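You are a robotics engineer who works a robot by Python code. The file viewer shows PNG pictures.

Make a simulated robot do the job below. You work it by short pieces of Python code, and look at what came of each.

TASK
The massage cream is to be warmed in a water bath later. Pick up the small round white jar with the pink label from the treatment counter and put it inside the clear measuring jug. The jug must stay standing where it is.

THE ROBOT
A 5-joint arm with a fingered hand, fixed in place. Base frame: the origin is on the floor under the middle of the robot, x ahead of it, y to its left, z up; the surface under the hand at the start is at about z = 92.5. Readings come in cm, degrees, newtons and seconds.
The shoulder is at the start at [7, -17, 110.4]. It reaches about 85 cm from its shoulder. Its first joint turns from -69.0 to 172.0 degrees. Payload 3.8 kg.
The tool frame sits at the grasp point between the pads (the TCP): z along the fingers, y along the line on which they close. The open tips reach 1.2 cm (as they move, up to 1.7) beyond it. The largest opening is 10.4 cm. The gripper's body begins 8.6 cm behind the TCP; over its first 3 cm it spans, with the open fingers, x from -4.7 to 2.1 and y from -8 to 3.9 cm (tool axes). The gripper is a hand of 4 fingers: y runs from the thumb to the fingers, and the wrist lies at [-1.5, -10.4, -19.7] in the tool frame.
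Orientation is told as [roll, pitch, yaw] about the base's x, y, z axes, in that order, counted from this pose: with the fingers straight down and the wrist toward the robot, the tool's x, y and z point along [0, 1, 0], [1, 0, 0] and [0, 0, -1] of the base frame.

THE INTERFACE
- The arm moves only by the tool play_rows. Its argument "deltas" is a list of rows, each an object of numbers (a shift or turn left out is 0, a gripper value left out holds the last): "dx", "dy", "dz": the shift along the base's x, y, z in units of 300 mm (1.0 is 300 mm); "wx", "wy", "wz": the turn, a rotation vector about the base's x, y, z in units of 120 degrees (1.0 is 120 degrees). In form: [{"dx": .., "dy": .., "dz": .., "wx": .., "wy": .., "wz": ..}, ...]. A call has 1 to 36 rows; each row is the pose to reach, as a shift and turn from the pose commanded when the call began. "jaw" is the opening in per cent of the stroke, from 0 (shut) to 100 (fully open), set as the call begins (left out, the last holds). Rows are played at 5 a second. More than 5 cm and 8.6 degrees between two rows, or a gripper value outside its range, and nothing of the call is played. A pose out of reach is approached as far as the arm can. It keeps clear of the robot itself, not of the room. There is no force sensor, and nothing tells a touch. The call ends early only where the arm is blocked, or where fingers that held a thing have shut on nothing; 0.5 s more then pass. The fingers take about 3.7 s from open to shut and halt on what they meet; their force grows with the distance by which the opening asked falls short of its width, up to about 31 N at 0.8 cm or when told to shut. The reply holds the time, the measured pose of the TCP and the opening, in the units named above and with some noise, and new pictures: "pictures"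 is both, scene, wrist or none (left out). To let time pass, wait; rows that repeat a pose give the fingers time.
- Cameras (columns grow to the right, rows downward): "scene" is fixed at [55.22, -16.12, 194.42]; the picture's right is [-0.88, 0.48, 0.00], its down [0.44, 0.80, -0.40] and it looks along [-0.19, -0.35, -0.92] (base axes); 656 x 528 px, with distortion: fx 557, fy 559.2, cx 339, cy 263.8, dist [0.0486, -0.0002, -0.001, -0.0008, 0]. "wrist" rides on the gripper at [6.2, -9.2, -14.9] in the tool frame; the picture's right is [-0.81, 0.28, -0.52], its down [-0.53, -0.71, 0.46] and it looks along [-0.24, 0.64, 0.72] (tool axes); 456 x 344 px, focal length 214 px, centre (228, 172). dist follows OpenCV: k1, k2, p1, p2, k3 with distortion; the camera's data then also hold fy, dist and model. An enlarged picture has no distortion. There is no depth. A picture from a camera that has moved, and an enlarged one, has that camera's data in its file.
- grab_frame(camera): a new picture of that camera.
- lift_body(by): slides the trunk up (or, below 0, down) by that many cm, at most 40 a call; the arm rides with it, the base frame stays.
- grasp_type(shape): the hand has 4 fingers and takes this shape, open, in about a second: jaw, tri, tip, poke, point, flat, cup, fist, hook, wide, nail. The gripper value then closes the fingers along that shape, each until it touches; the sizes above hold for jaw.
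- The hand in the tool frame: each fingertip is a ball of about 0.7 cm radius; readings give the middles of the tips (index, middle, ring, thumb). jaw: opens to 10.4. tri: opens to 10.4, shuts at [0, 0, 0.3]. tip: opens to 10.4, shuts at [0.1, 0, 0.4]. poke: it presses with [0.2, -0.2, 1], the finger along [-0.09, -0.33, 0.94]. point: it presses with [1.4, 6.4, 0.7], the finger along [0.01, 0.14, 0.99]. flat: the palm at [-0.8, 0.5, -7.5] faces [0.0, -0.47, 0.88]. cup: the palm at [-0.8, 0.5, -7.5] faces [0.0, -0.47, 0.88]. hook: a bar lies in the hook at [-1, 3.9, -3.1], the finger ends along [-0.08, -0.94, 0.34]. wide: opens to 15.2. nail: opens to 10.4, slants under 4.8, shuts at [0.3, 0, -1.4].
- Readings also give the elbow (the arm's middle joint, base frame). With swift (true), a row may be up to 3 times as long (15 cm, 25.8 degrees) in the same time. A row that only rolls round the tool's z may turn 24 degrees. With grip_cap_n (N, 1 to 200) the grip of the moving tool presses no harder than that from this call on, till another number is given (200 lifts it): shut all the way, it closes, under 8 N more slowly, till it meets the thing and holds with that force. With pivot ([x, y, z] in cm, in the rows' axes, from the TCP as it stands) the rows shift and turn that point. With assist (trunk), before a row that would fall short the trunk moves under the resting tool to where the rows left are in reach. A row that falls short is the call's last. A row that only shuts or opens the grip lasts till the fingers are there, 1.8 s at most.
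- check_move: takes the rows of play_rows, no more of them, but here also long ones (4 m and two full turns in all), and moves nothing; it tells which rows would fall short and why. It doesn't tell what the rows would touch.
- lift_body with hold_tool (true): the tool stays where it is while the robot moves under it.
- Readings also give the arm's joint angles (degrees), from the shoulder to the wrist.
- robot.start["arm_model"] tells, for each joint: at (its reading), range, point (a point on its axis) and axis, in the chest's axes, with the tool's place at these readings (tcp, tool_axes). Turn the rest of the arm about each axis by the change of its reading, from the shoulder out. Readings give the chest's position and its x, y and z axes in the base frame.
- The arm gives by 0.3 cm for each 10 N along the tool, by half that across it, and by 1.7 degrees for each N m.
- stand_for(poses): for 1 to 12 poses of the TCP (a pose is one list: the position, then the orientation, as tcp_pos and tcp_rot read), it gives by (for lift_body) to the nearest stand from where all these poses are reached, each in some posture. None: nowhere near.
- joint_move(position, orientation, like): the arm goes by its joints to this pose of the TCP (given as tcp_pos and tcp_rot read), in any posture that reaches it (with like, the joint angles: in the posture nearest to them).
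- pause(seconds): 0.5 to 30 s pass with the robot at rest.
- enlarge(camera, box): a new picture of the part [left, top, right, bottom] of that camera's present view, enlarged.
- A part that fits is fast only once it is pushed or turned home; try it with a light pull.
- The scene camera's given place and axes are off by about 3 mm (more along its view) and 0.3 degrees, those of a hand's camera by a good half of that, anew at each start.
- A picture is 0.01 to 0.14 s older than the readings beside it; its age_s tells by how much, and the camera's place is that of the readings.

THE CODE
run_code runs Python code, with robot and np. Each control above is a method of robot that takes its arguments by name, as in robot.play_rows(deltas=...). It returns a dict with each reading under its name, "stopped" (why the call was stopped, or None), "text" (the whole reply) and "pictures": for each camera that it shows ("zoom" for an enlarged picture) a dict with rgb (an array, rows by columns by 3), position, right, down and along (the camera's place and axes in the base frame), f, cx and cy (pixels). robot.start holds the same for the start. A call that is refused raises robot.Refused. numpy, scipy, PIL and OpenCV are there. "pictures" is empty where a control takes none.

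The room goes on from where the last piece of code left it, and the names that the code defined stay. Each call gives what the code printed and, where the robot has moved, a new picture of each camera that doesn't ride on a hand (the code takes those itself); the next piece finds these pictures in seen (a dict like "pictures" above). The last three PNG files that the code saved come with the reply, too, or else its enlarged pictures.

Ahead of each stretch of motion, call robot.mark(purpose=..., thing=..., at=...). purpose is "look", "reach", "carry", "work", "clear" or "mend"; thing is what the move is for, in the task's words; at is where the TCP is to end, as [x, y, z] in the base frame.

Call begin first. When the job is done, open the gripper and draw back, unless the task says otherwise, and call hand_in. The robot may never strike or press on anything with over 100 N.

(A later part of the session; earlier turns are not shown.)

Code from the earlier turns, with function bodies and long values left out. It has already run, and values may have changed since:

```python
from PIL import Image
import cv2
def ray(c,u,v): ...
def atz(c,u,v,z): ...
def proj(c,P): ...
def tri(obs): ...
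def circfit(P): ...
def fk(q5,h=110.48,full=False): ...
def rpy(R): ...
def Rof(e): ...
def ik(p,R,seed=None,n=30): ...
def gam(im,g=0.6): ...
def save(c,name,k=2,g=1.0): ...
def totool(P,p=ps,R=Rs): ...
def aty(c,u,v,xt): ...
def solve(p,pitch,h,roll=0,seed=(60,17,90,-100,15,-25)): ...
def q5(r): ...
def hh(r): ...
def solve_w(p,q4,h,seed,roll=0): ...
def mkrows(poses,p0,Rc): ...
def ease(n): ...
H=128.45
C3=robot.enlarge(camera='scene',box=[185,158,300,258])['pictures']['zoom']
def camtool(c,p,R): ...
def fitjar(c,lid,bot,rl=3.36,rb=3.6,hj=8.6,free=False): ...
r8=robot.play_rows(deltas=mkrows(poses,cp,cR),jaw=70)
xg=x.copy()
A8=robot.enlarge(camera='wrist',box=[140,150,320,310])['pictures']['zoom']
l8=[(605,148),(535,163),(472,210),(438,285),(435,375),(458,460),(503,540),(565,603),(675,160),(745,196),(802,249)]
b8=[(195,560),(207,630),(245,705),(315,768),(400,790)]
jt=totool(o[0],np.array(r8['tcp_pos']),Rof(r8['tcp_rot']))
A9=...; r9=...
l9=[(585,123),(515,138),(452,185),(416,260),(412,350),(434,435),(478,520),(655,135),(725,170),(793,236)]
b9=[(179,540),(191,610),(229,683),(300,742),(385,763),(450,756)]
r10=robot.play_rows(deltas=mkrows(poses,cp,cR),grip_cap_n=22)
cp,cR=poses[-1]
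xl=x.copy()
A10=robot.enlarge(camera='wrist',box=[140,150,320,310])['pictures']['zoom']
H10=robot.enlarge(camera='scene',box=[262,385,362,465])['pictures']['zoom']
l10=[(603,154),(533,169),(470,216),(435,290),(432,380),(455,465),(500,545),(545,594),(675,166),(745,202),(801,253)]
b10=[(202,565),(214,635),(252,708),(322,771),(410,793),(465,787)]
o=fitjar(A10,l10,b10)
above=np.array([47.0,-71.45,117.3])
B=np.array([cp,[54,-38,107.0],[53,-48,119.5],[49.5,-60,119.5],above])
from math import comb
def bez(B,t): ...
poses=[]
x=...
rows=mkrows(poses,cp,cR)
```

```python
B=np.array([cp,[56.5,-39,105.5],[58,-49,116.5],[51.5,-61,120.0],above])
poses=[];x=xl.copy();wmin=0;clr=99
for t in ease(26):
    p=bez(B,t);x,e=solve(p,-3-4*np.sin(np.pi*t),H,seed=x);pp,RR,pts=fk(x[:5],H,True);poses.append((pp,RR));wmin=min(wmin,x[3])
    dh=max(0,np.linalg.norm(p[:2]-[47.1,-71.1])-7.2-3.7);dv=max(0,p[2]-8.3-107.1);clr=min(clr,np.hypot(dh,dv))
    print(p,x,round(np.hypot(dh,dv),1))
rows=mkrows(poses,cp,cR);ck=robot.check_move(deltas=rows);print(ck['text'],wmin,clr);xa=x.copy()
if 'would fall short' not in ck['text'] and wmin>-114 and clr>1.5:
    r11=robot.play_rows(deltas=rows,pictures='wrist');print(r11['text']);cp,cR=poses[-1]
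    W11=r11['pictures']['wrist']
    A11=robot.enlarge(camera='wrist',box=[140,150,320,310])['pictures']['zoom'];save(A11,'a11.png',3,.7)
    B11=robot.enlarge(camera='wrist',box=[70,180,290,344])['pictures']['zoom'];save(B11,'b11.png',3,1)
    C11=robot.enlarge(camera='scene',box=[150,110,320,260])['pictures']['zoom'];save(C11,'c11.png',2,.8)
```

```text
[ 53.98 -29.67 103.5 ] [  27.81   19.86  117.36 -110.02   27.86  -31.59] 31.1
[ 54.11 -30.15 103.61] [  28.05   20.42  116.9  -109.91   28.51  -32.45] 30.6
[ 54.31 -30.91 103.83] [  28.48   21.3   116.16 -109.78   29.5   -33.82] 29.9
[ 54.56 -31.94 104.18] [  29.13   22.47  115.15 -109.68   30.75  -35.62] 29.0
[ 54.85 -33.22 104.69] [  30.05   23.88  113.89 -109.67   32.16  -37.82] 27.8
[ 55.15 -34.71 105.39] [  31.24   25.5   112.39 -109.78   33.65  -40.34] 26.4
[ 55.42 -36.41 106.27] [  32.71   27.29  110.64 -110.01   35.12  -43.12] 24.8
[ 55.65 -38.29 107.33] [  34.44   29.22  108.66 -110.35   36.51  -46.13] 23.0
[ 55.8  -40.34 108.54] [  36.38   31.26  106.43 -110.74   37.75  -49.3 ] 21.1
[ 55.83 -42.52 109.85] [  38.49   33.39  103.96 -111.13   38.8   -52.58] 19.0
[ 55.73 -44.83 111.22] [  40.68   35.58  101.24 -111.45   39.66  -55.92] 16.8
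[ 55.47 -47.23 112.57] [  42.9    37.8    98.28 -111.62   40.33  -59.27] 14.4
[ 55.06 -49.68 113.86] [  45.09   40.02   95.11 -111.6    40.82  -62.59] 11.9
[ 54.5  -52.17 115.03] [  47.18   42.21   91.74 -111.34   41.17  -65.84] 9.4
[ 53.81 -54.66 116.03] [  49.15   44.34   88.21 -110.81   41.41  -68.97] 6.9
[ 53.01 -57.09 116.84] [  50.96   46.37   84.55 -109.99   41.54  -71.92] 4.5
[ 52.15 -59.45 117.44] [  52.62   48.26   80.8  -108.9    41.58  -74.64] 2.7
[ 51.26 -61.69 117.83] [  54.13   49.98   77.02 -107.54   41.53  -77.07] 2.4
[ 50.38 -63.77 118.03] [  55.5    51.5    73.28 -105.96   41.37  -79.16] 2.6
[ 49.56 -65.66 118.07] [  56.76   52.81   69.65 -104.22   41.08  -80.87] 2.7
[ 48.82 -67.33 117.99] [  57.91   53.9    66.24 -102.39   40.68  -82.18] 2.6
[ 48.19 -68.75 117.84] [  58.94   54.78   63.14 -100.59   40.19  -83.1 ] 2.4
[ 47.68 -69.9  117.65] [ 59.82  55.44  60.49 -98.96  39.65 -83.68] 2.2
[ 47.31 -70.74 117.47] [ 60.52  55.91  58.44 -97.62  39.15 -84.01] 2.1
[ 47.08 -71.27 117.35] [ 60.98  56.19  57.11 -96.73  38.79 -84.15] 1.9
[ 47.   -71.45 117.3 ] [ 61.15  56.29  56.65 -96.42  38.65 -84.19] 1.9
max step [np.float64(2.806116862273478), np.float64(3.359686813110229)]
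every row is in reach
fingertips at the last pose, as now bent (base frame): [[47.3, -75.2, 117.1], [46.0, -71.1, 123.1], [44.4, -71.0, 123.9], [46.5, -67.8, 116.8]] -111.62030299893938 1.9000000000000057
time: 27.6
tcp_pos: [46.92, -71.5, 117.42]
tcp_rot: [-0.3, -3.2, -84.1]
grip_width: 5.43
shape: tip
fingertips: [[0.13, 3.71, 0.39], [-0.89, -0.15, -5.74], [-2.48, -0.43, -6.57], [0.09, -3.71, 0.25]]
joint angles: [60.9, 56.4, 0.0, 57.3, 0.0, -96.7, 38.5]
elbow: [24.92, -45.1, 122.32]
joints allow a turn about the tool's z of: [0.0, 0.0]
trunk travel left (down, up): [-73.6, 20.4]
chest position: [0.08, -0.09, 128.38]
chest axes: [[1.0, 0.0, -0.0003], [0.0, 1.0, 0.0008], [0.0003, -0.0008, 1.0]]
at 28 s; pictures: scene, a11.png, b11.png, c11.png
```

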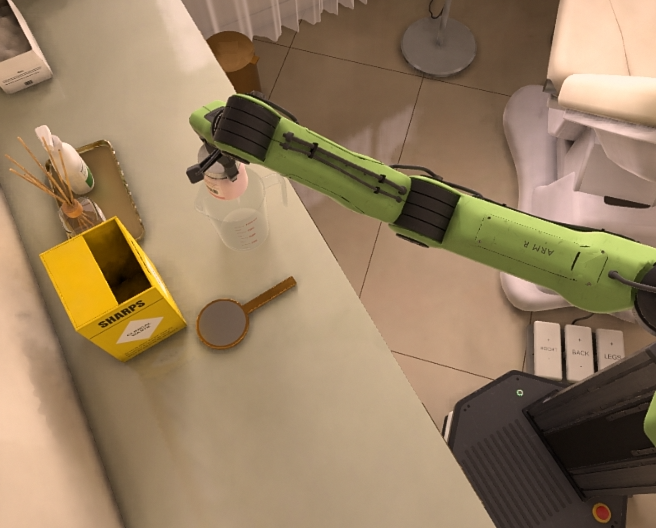

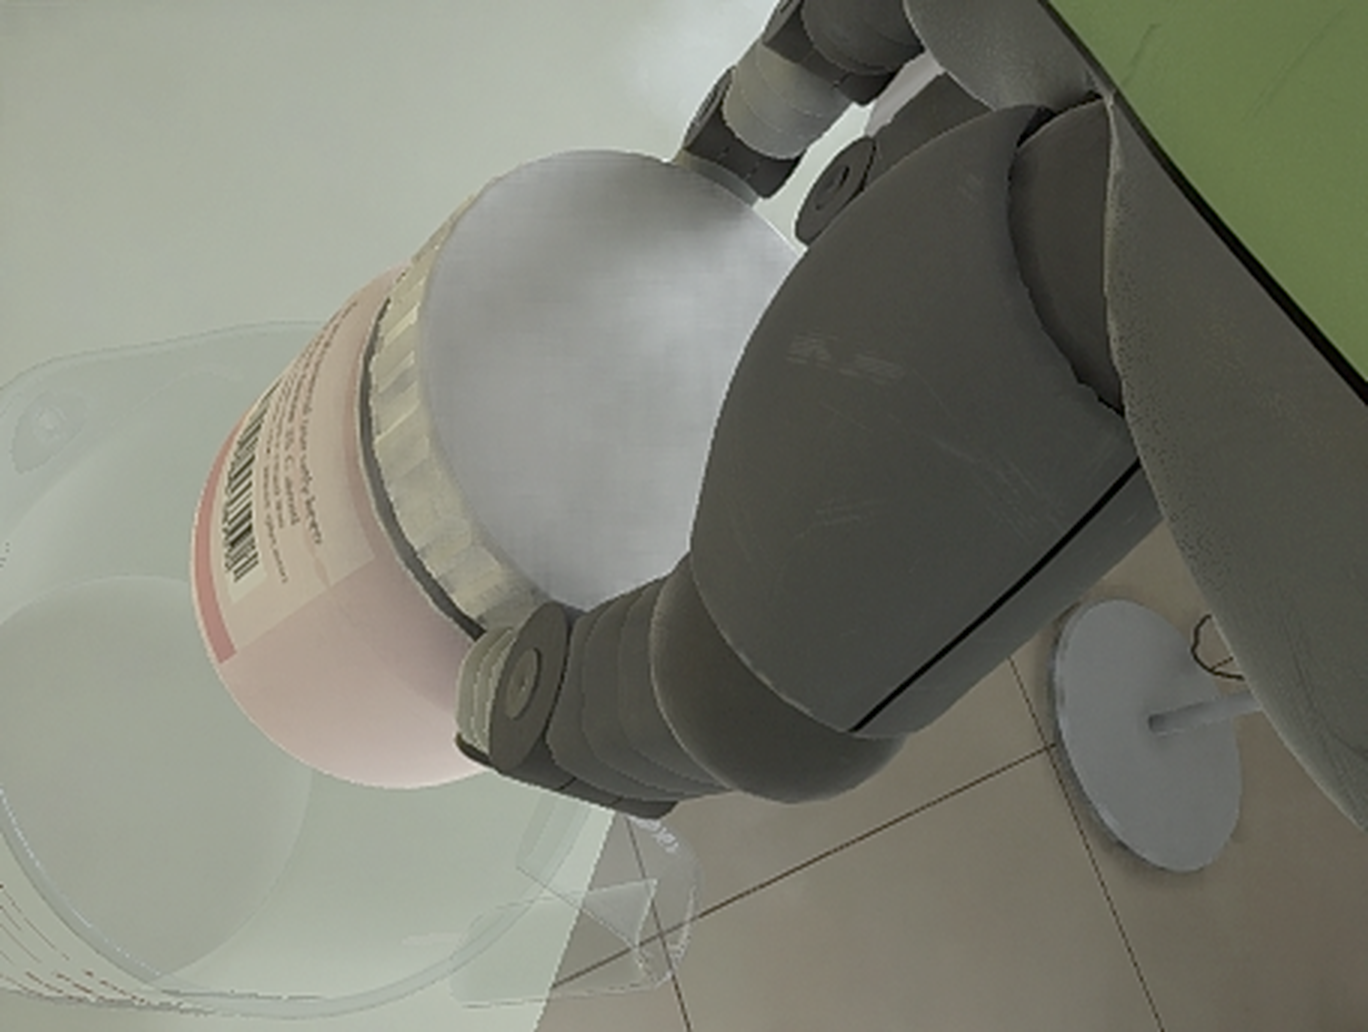

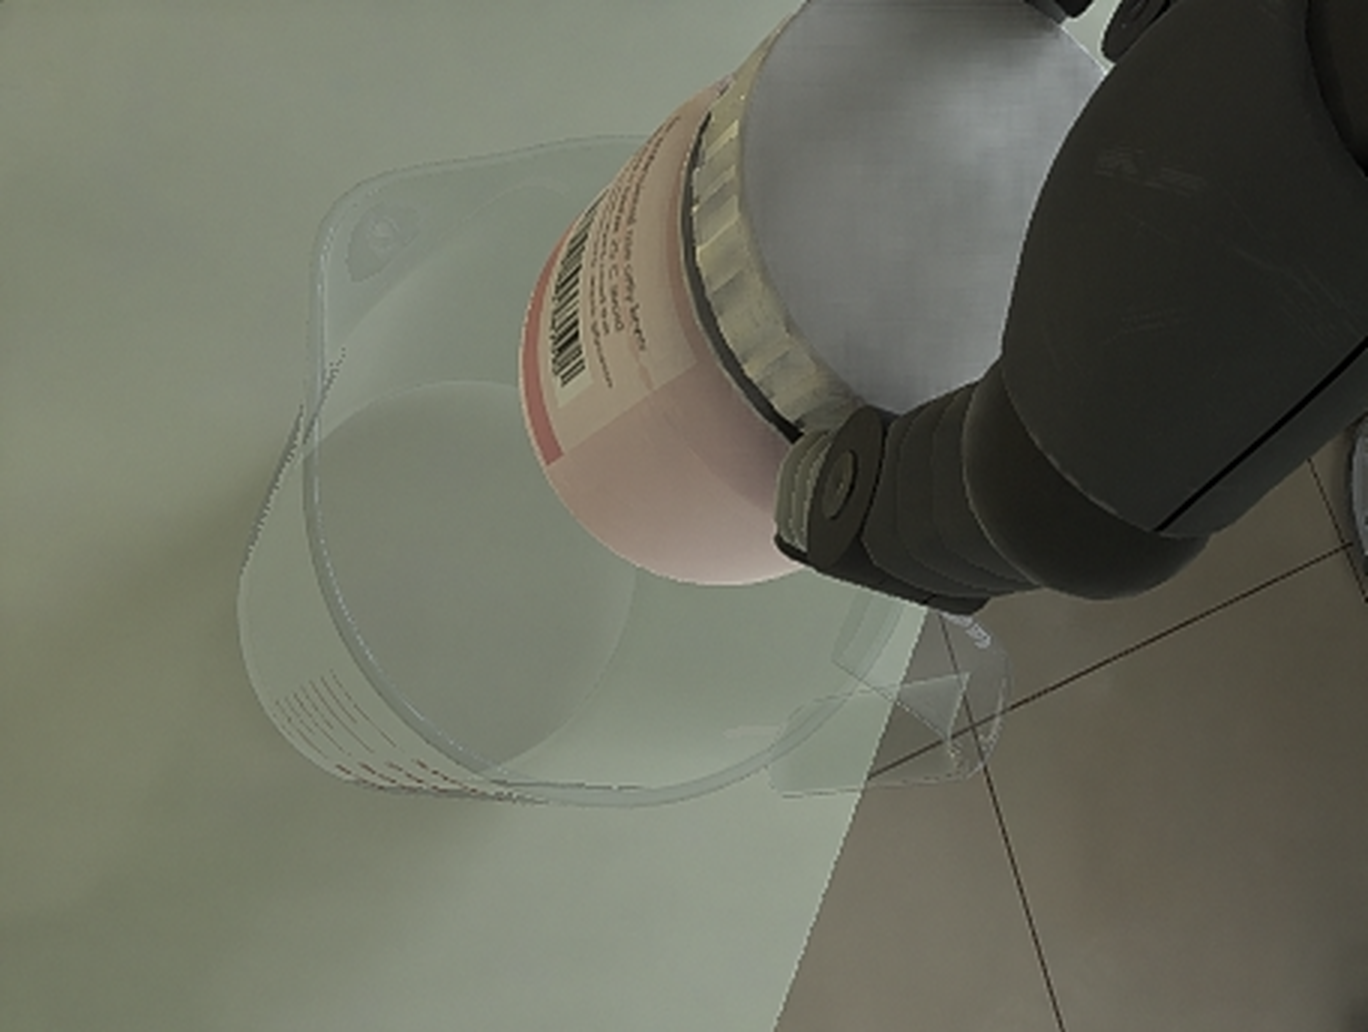

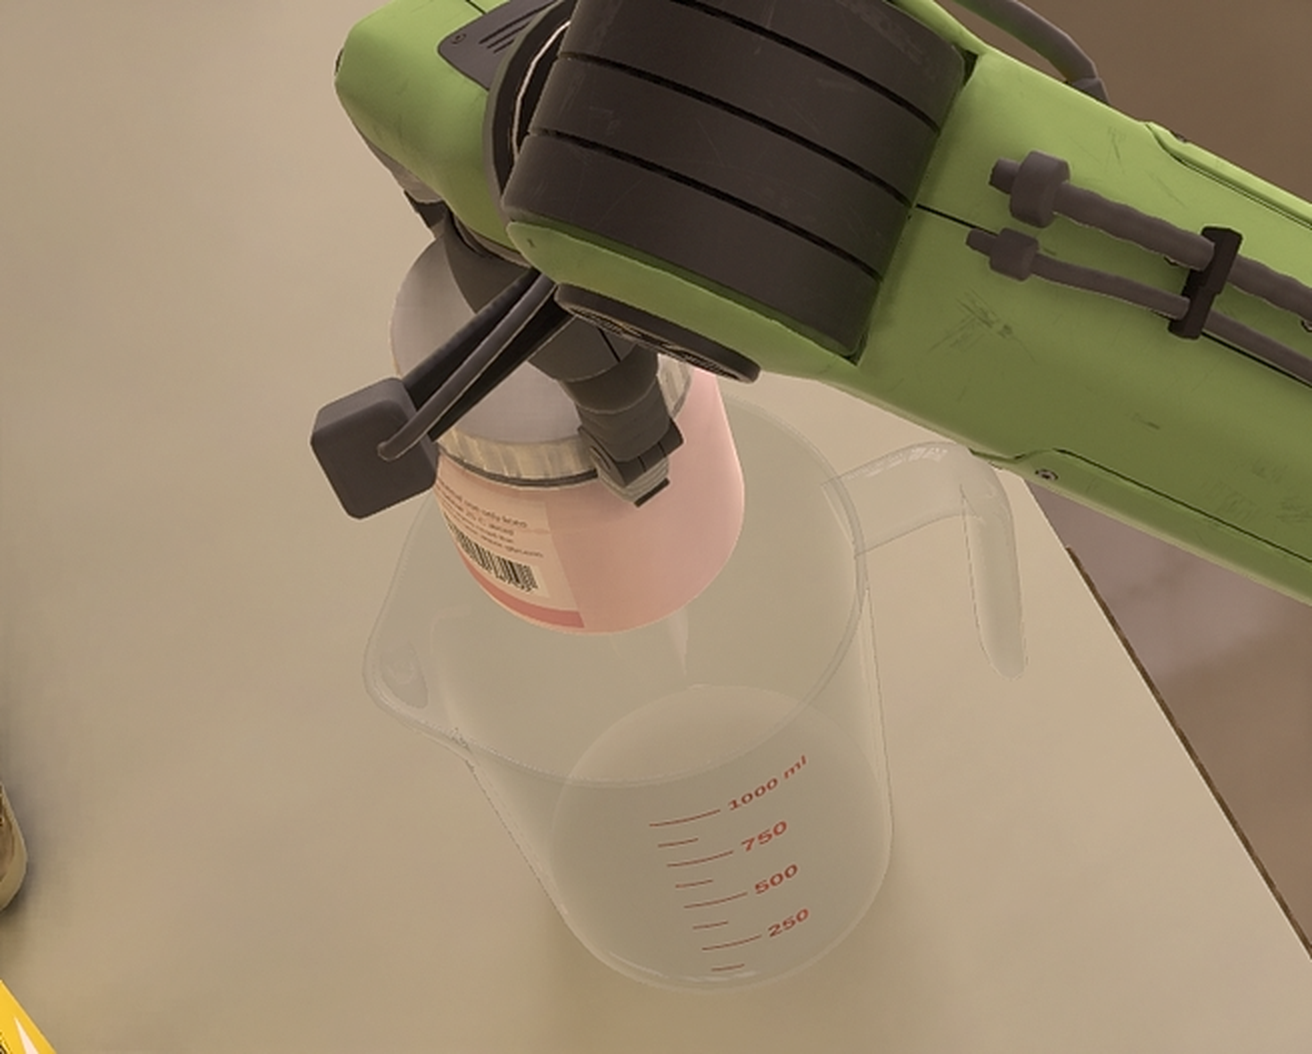

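```python
p11=np.array(r11['tcp_pos']);R11=Rof(r11['tcp_rot'])
rim11=np.array([(303,490),(313,565),(345,650),(395,718),(460,770),(540,800),(620,808),(700,795),(770,765),(830,716),(875,662),(897,615),(640,136),(590,137)])/3
rimS=np.array([(565,68),(485,75),(405,103),(335,143),(275,196),(645,77),(725,106),(795,151),(845,204),(880,271),(894,341),(887,421),(855,501),(805,562),(745,609),(665,651),(585,671),(505,676),(435,667)])/2
for z in (106,106.5,107,107.5): print(z,circfit([atz(B11,*p,z) for p in rim11]),circfit([atz(C3,*p,z) for p in rimS]))
bb=np.array([(470,381),(400,392),(340,425),(515,385),(635,580),(625,640),(590,700),(540,745),(500,767)])/3
bo11=np.array([(237,610),(245,660),(270,712),(310,757),(345,780)])/3
for z in (92.5,92.9): print('b',z,circfit([atz(B11,*p,z) for p in bb]),circfit([atz(B11,*p,z) for p in np.vstack([bb,bo11])]))
l11=[(597,150),(527,165),(465,212),(430,286),(427,376),(450,461),(495,541),(540,590),(670,162),(740,198),(801,252)];b11=[(191,560),(203,630),(241,703),(312,766),(402,788),(460,781)]
o=fitjar(A11,l11,b11);print(o,totool(o[0],p11,R11))
jb=np.array([(462,560),(495,600),(545,626),(600,634),(655,623),(705,590),(735,545),(744,500)])/2
for z in (109.3,109.6,109.9): print('jar bottom scene',z,circfit([atz(C11,*p,z) for p in jb]))
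for n,ob in dict(nailL=[(A11,457/3,740/3),(C11,638/2,504/2)],ipR=[(A11,670/3,815/3),(C11,682/2,438/2)],handleroot=[(B11,833/3,662/3),(C11,857/2,555/2)]).items():
    P,e=tri(ob);print(n,P,totool(P,p11,R11),e)
g=B11['rgb'].astype(float);m=np.median(g[100:260,80:200].reshape(-1,3),0)
im=cv2.resize(np.clip((g-m)*4+140,0,255).astype(np.uint8),None,fx=3,fy=3,interpolation=cv2.INTER_CUBIC)
for u,v in np.vstack([rim11,bb,bo11])*3: cv2.circle(im,(int(u),int(v)),3,(255,0,0),-1)
Image.fromarray(im).save('o.png')
```

```text
106 (array([ 47.01, -71.37,   6.2 ]), np.float64(0.037730054880089625)) (array([ 47.03, -71.7 ,   6.06]), np.float64(0.07770750889073952))
106.5 (array([ 47.1 , -71.17,   6.08]), np.float64(0.03699371502695126)) (array([ 47.08, -71.39,   6.02]), np.float64(0.07726808621353509))
107 (array([ 47.2 , -70.96,   5.96]), np.float64(0.0362573751669748)) (array([ 47.12, -71.07,   5.99]), np.float64(0.07682866348990469))
107.5 (array([ 47.3 , -70.76,   5.84]), np.float64(0.03552103531702233)) (array([ 47.17, -70.76,   5.96]), np.float64(0.07638924079936871))
b 92.5 (array([ 47.07, -71.15,   4.87]), np.float64(0.0754332021227686)) (array([ 47.14, -71.03,   4.92]), np.float64(0.10423446336869713))
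b 92.9 (array([ 47.12, -71.04,   4.82]), np.float64(0.07466190147410412)) (array([ 47.19, -70.93,   4.87]), np.float64(0.10316867129973062))
(array([ 47.13, -71.45, 118.  ]), array([0.19, 1.5 ]), np.float64(0.042050417786537064)) [ 0.21  0.   -0.59]
jar bottom scene 109.3 (array([ 47.16, -71.9 ,   3.61]), np.float64(0.05702824330908163))
jar bottom scene 109.6 (array([ 47.19, -71.71,   3.6 ]), np.float64(0.05682725091024299))
jar bottom scene 109.9 (array([ 47.22, -71.51,   3.58]), np.float64(0.05662625850973546))
nailL [ 47.09 -66.92 116.36] [ 0.64 -4.59  0.8 ] [np.float64(0.083452529445604), np.float64(0.08345252944563149)]
ipR [ 45.74 -66.29 119.12] [-0.65 -5.2  -1.99] [np.float64(0.0021055154962411494), np.float64(0.002105515496258442)]
handleroot [ 41.6  -69.69 105.76] [-5.04 -2.99 11.54] [np.float64(0.058507385443548034), np.float64(0.05850738544355746)]
at 28 s; pictures: o.png
```

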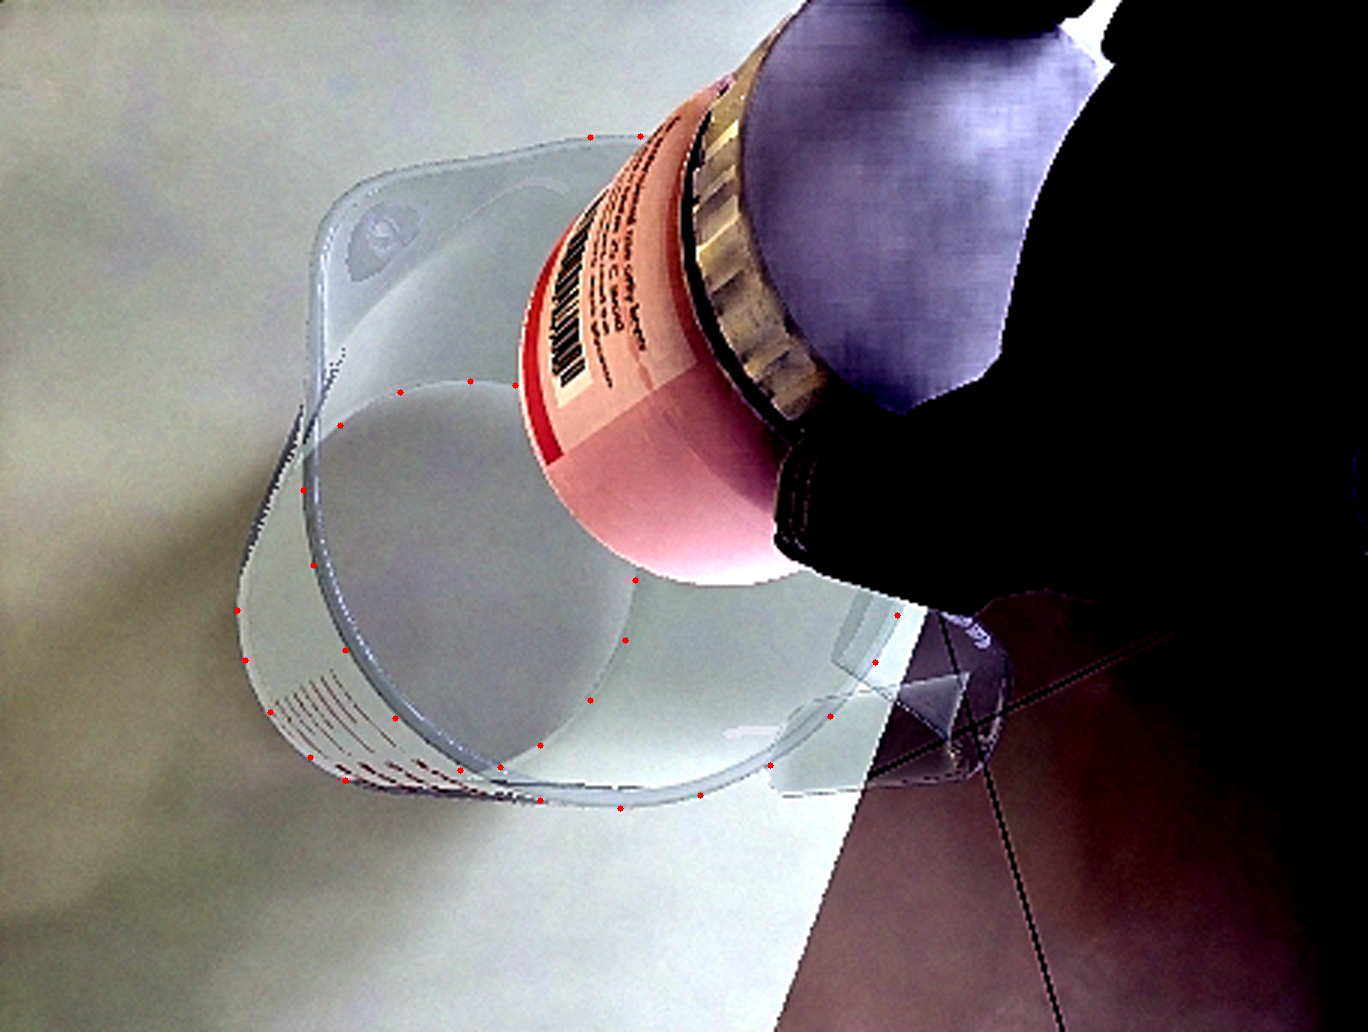

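```python
down=np.array([46.95,-71.38,100.95])
zs=[116.9,115.9,114.5,112.9,111.3,109.8,108.4,107.2,106.1,105.1,104.2,103.4,102.7,102.1,101.6,101.25,101.05,100.95]
poses=[];x=xa.copy()
for i,z in enumerate(zs):
    p=np.r_[cp[:2]+(down[:2]-cp[:2])*min(1,(i+1)/4),z];x,e=solve(p,-3,H,seed=x);poses.append(fk(x[:5],H))
rows=mkrows(poses,cp,cR);ck=robot.check_move(deltas=rows);print(ck['text'],x)
if 'would fall short' not in ck['text']:
    r12=robot.play_rows(deltas=rows);print(r12['text']);cp,cR=poses[-1];xd=x.copy()
    A12=robot.enlarge(camera='wrist',box=[140,150,320,310])['pictures']['zoom'];save(A12,'a12.png',3,.7)
    B12=robot.grab_frame(camera='wrist')['pictures']['wrist'];save(B12,'b12.png',3,.8)
    C12=robot.enlarge(camera='scene',box=[185,158,300,258])['pictures']['zoom'];save(C12,'c12.png',2,.8)
```

```text
max step [np.float64(1.6001445247146664), np.float64(1.8270179237092006)]
every row is in reach
fingertips at the last pose, as now bent (base frame): [[46.6, -75.1, 100.8], [46.0, -70.8, 106.7], [44.5, -70.4, 107.5], [47.4, -67.8, 100.5]] [ 44.1   51.88  49.79 -85.5   61.53 -96.28]
time: 31.6
tcp_pos: [46.98, -71.42, 100.91]
tcp_rot: [-0.3, -2.8, -96.3]
grip_width: 5.42
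shape: tip
fingertips: [[0.13, 3.71, 0.39], [-0.89, -0.15, -5.74], [-2.48, -0.43, -6.57], [0.0, -3.68, 0.23]]
joint angles: [44.2, 51.9, 0.0, 49.9, 0.0, -85.9, 61.1]
elbow: [23.69, -43.52, 115.53]
joints allow a turn about the tool's z of: [0.0, 0.0]
trunk travel left (down, up): [-73.6, 20.4]
chest position: [-0.03, -0.14, 128.46]
chest axes: [[1.0, 0.0, -0.0003], [0.0, 1.0, 0.0008], [0.0003, -0.0008, 1.0]]
at 32 s; pictures: scene, a12.png, b12.png, c12.png
```

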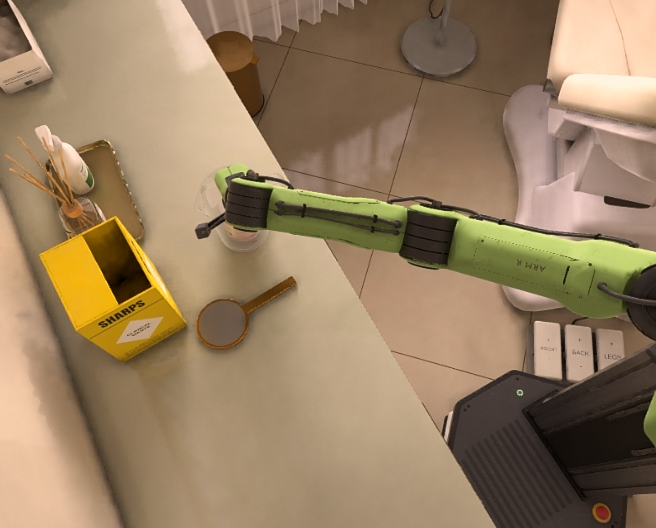

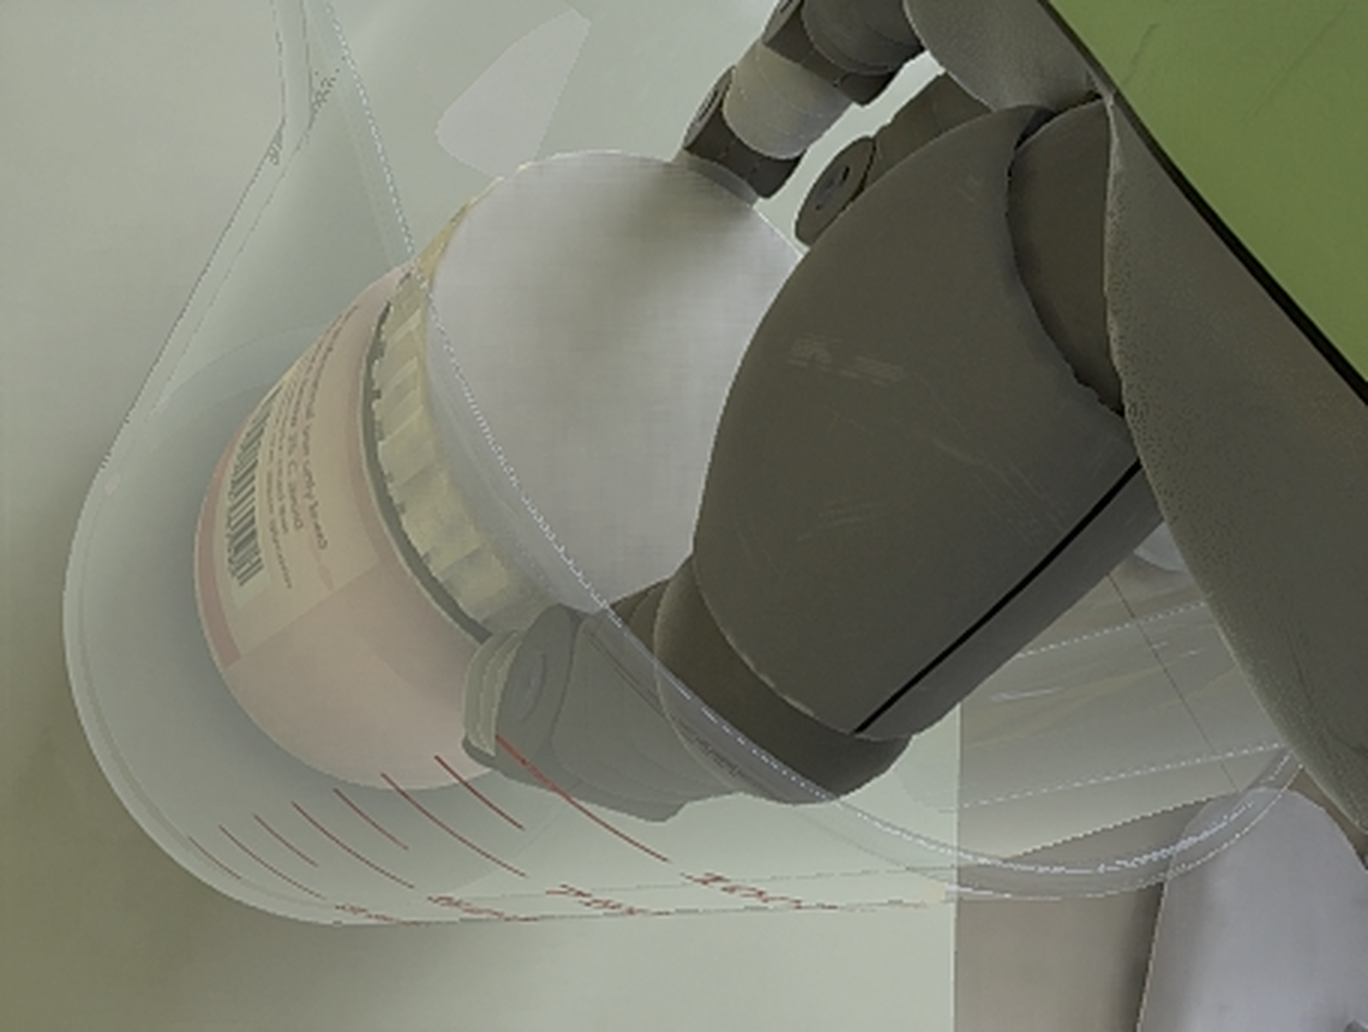

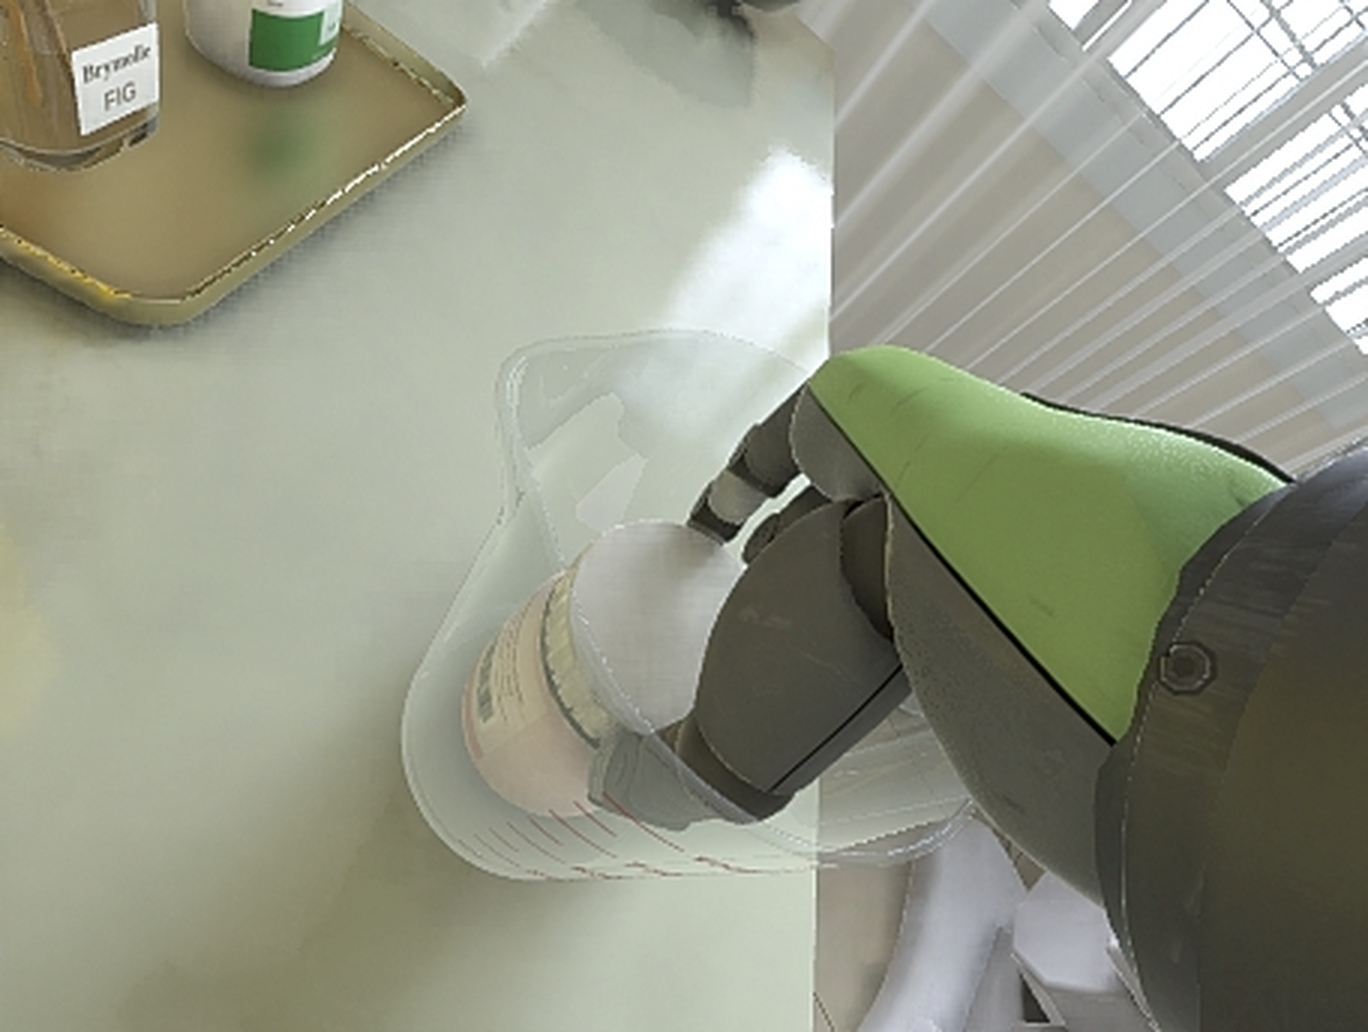

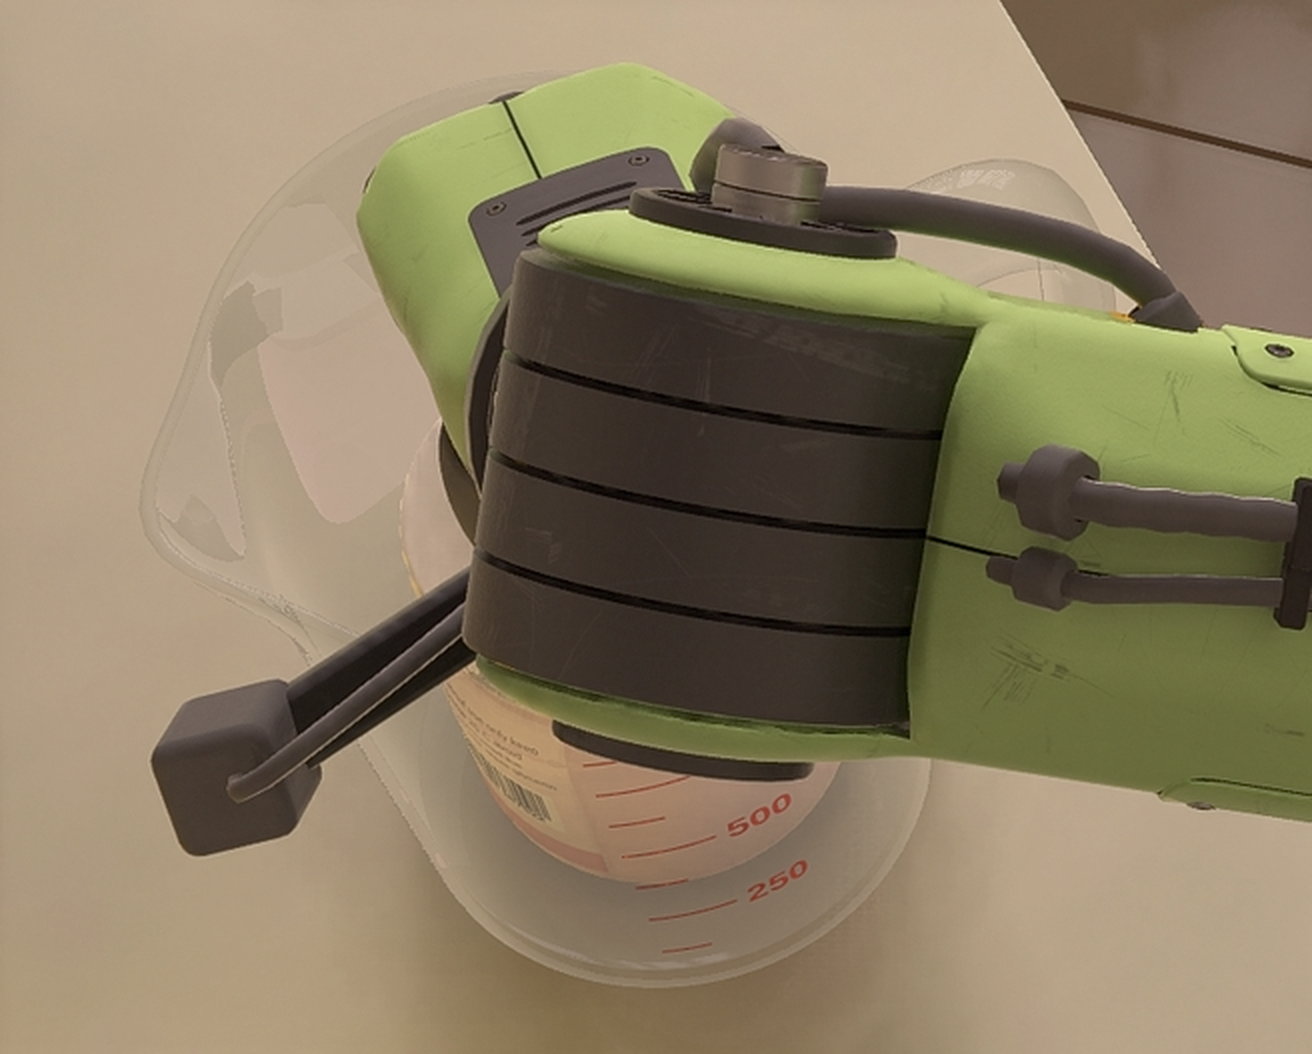

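```python
robot.mark(purpose='clear',thing='white jar in the clear measuring jug',at=[50,-62,119])
r13=robot.play_rows(deltas=[{'dx':0}],jaw=67);print(r13['text'])
A13=robot.enlarge(camera='wrist',box=[140,150,320,310])['pictures']['zoom'];save(A13,'a13.png',3,.7)
C13=robot.enlarge(camera='scene',box=[185,158,300,258])['pictures']['zoom'];save(C13,'c13.png',2,.8)
```

```text
time: 33.0
tcp_pos: [46.87, -71.42, 101.07]
tcp_rot: [-0.3, -3.0, -96.1]
grip_width: 7.27
shape: tip
fingertips: [[0.01, 4.26, 0.49], [-0.92, -0.46, -4.82], [-2.54, -0.73, -5.65], [-0.08, -4.07, 0.24]]
joint angles: [44.1, 52.0, 0.0, 50.0, 0.0, -85.9, 61.1]
elbow: [23.69, -43.52, 115.53]
joints allow a turn about the tool's z of: [0.0, 0.0]
trunk travel left (down, up): [-73.6, 20.4]
chest position: [-0.03, -0.09, 128.46]
chest axes: [[1.0, 0.0002, -0.0002], [-0.0002, 1.0, 0.0004], [0.0002, -0.0004, 1.0]]
at 33 s; pictures: scene, a13.png, c13.png
```

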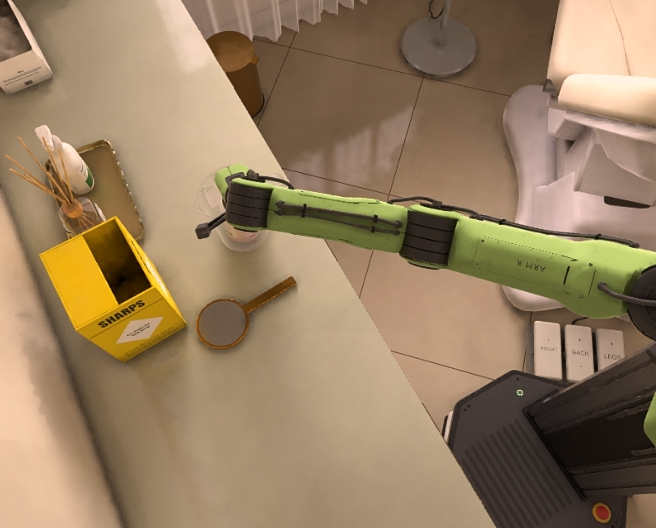

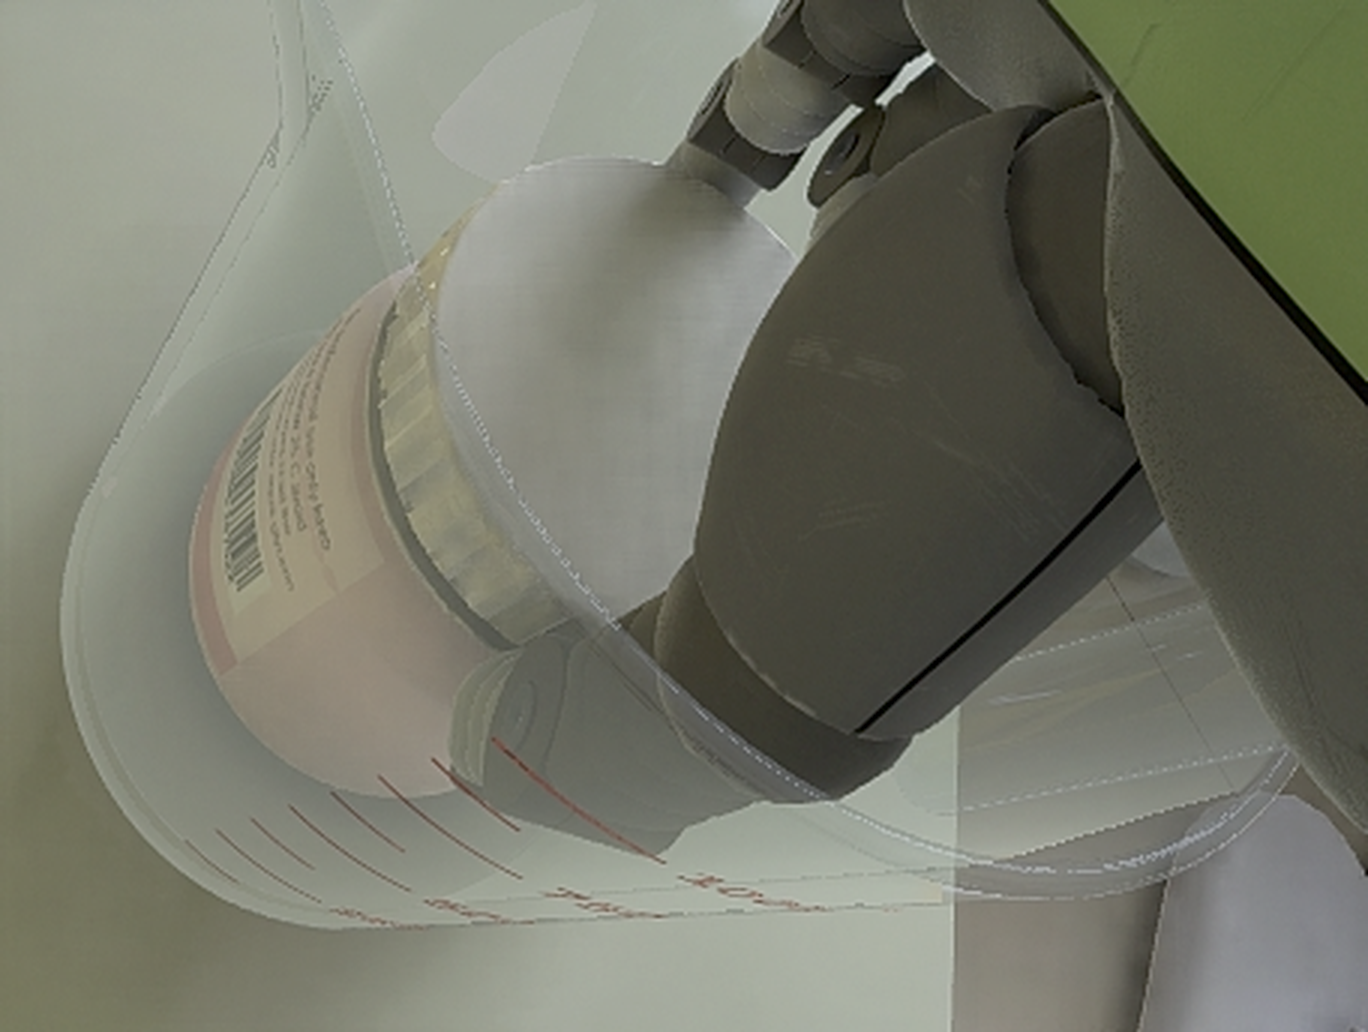

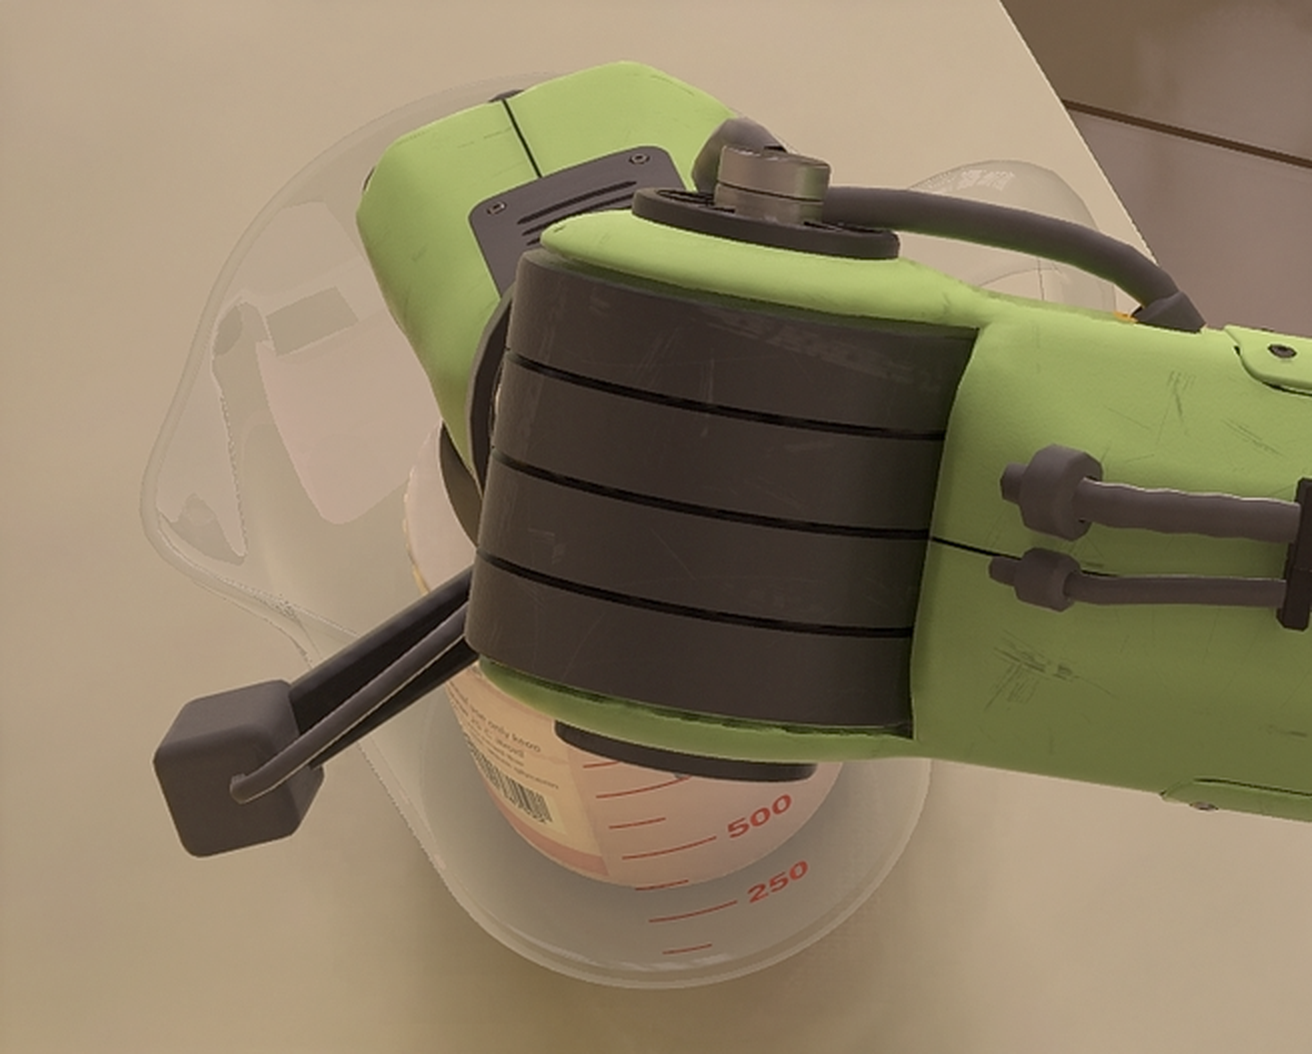

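```python
poses=[];x=xd.copy()
for dz in (0.2,0.6,1.1,1.6):
    x,e=solve(cp+[0,0,dz],-3,H,seed=x);poses.append(fk(x[:5],H))
r14=robot.play_rows(deltas=mkrows(poses,cp,cR));print(r14['text']);cp,cR=poses[-1];xu=x.copy()
A14=robot.enlarge(camera='wrist',box=[140,150,320,310])['pictures']['zoom'];save(A14,'a14.png',3,.7)
C14=robot.enlarge(camera='scene',box=[185,158,300,258])['pictures']['zoom'];save(C14,'c14.png',2,.8)
```

```text
max step [np.float64(0.5000000000000853), np.float64(0.07503245380341719)]
time: 34.3
tcp_pos: [46.92, -71.44, 102.66]
tcp_rot: [-0.2, -3.0, -96.1]
grip_width: 7.36
shape: tip
fingertips: [[0.03, 4.43, 0.45], [-0.88, -0.39, -5.02], [-2.54, -0.73, -5.65], [0.03, -4.22, 0.32]]
joint angles: [45.2, 52.6, 0.0, 51.4, 0.0, -87.8, 60.2]
elbow: [23.71, -43.93, 115.99]
joints allow a turn about the tool's z of: [0.0, 0.0]
trunk travel left (down, up): [-73.6, 20.4]
chest position: [-0.06, -0.09, 128.47]
chest axes: [[1.0, -0.0001, 0.0], [0.0001, 1.0, 0.0004], [0.0, -0.0004, 1.0]]
at 34 s; pictures: scene, a14.png, c14.png
```

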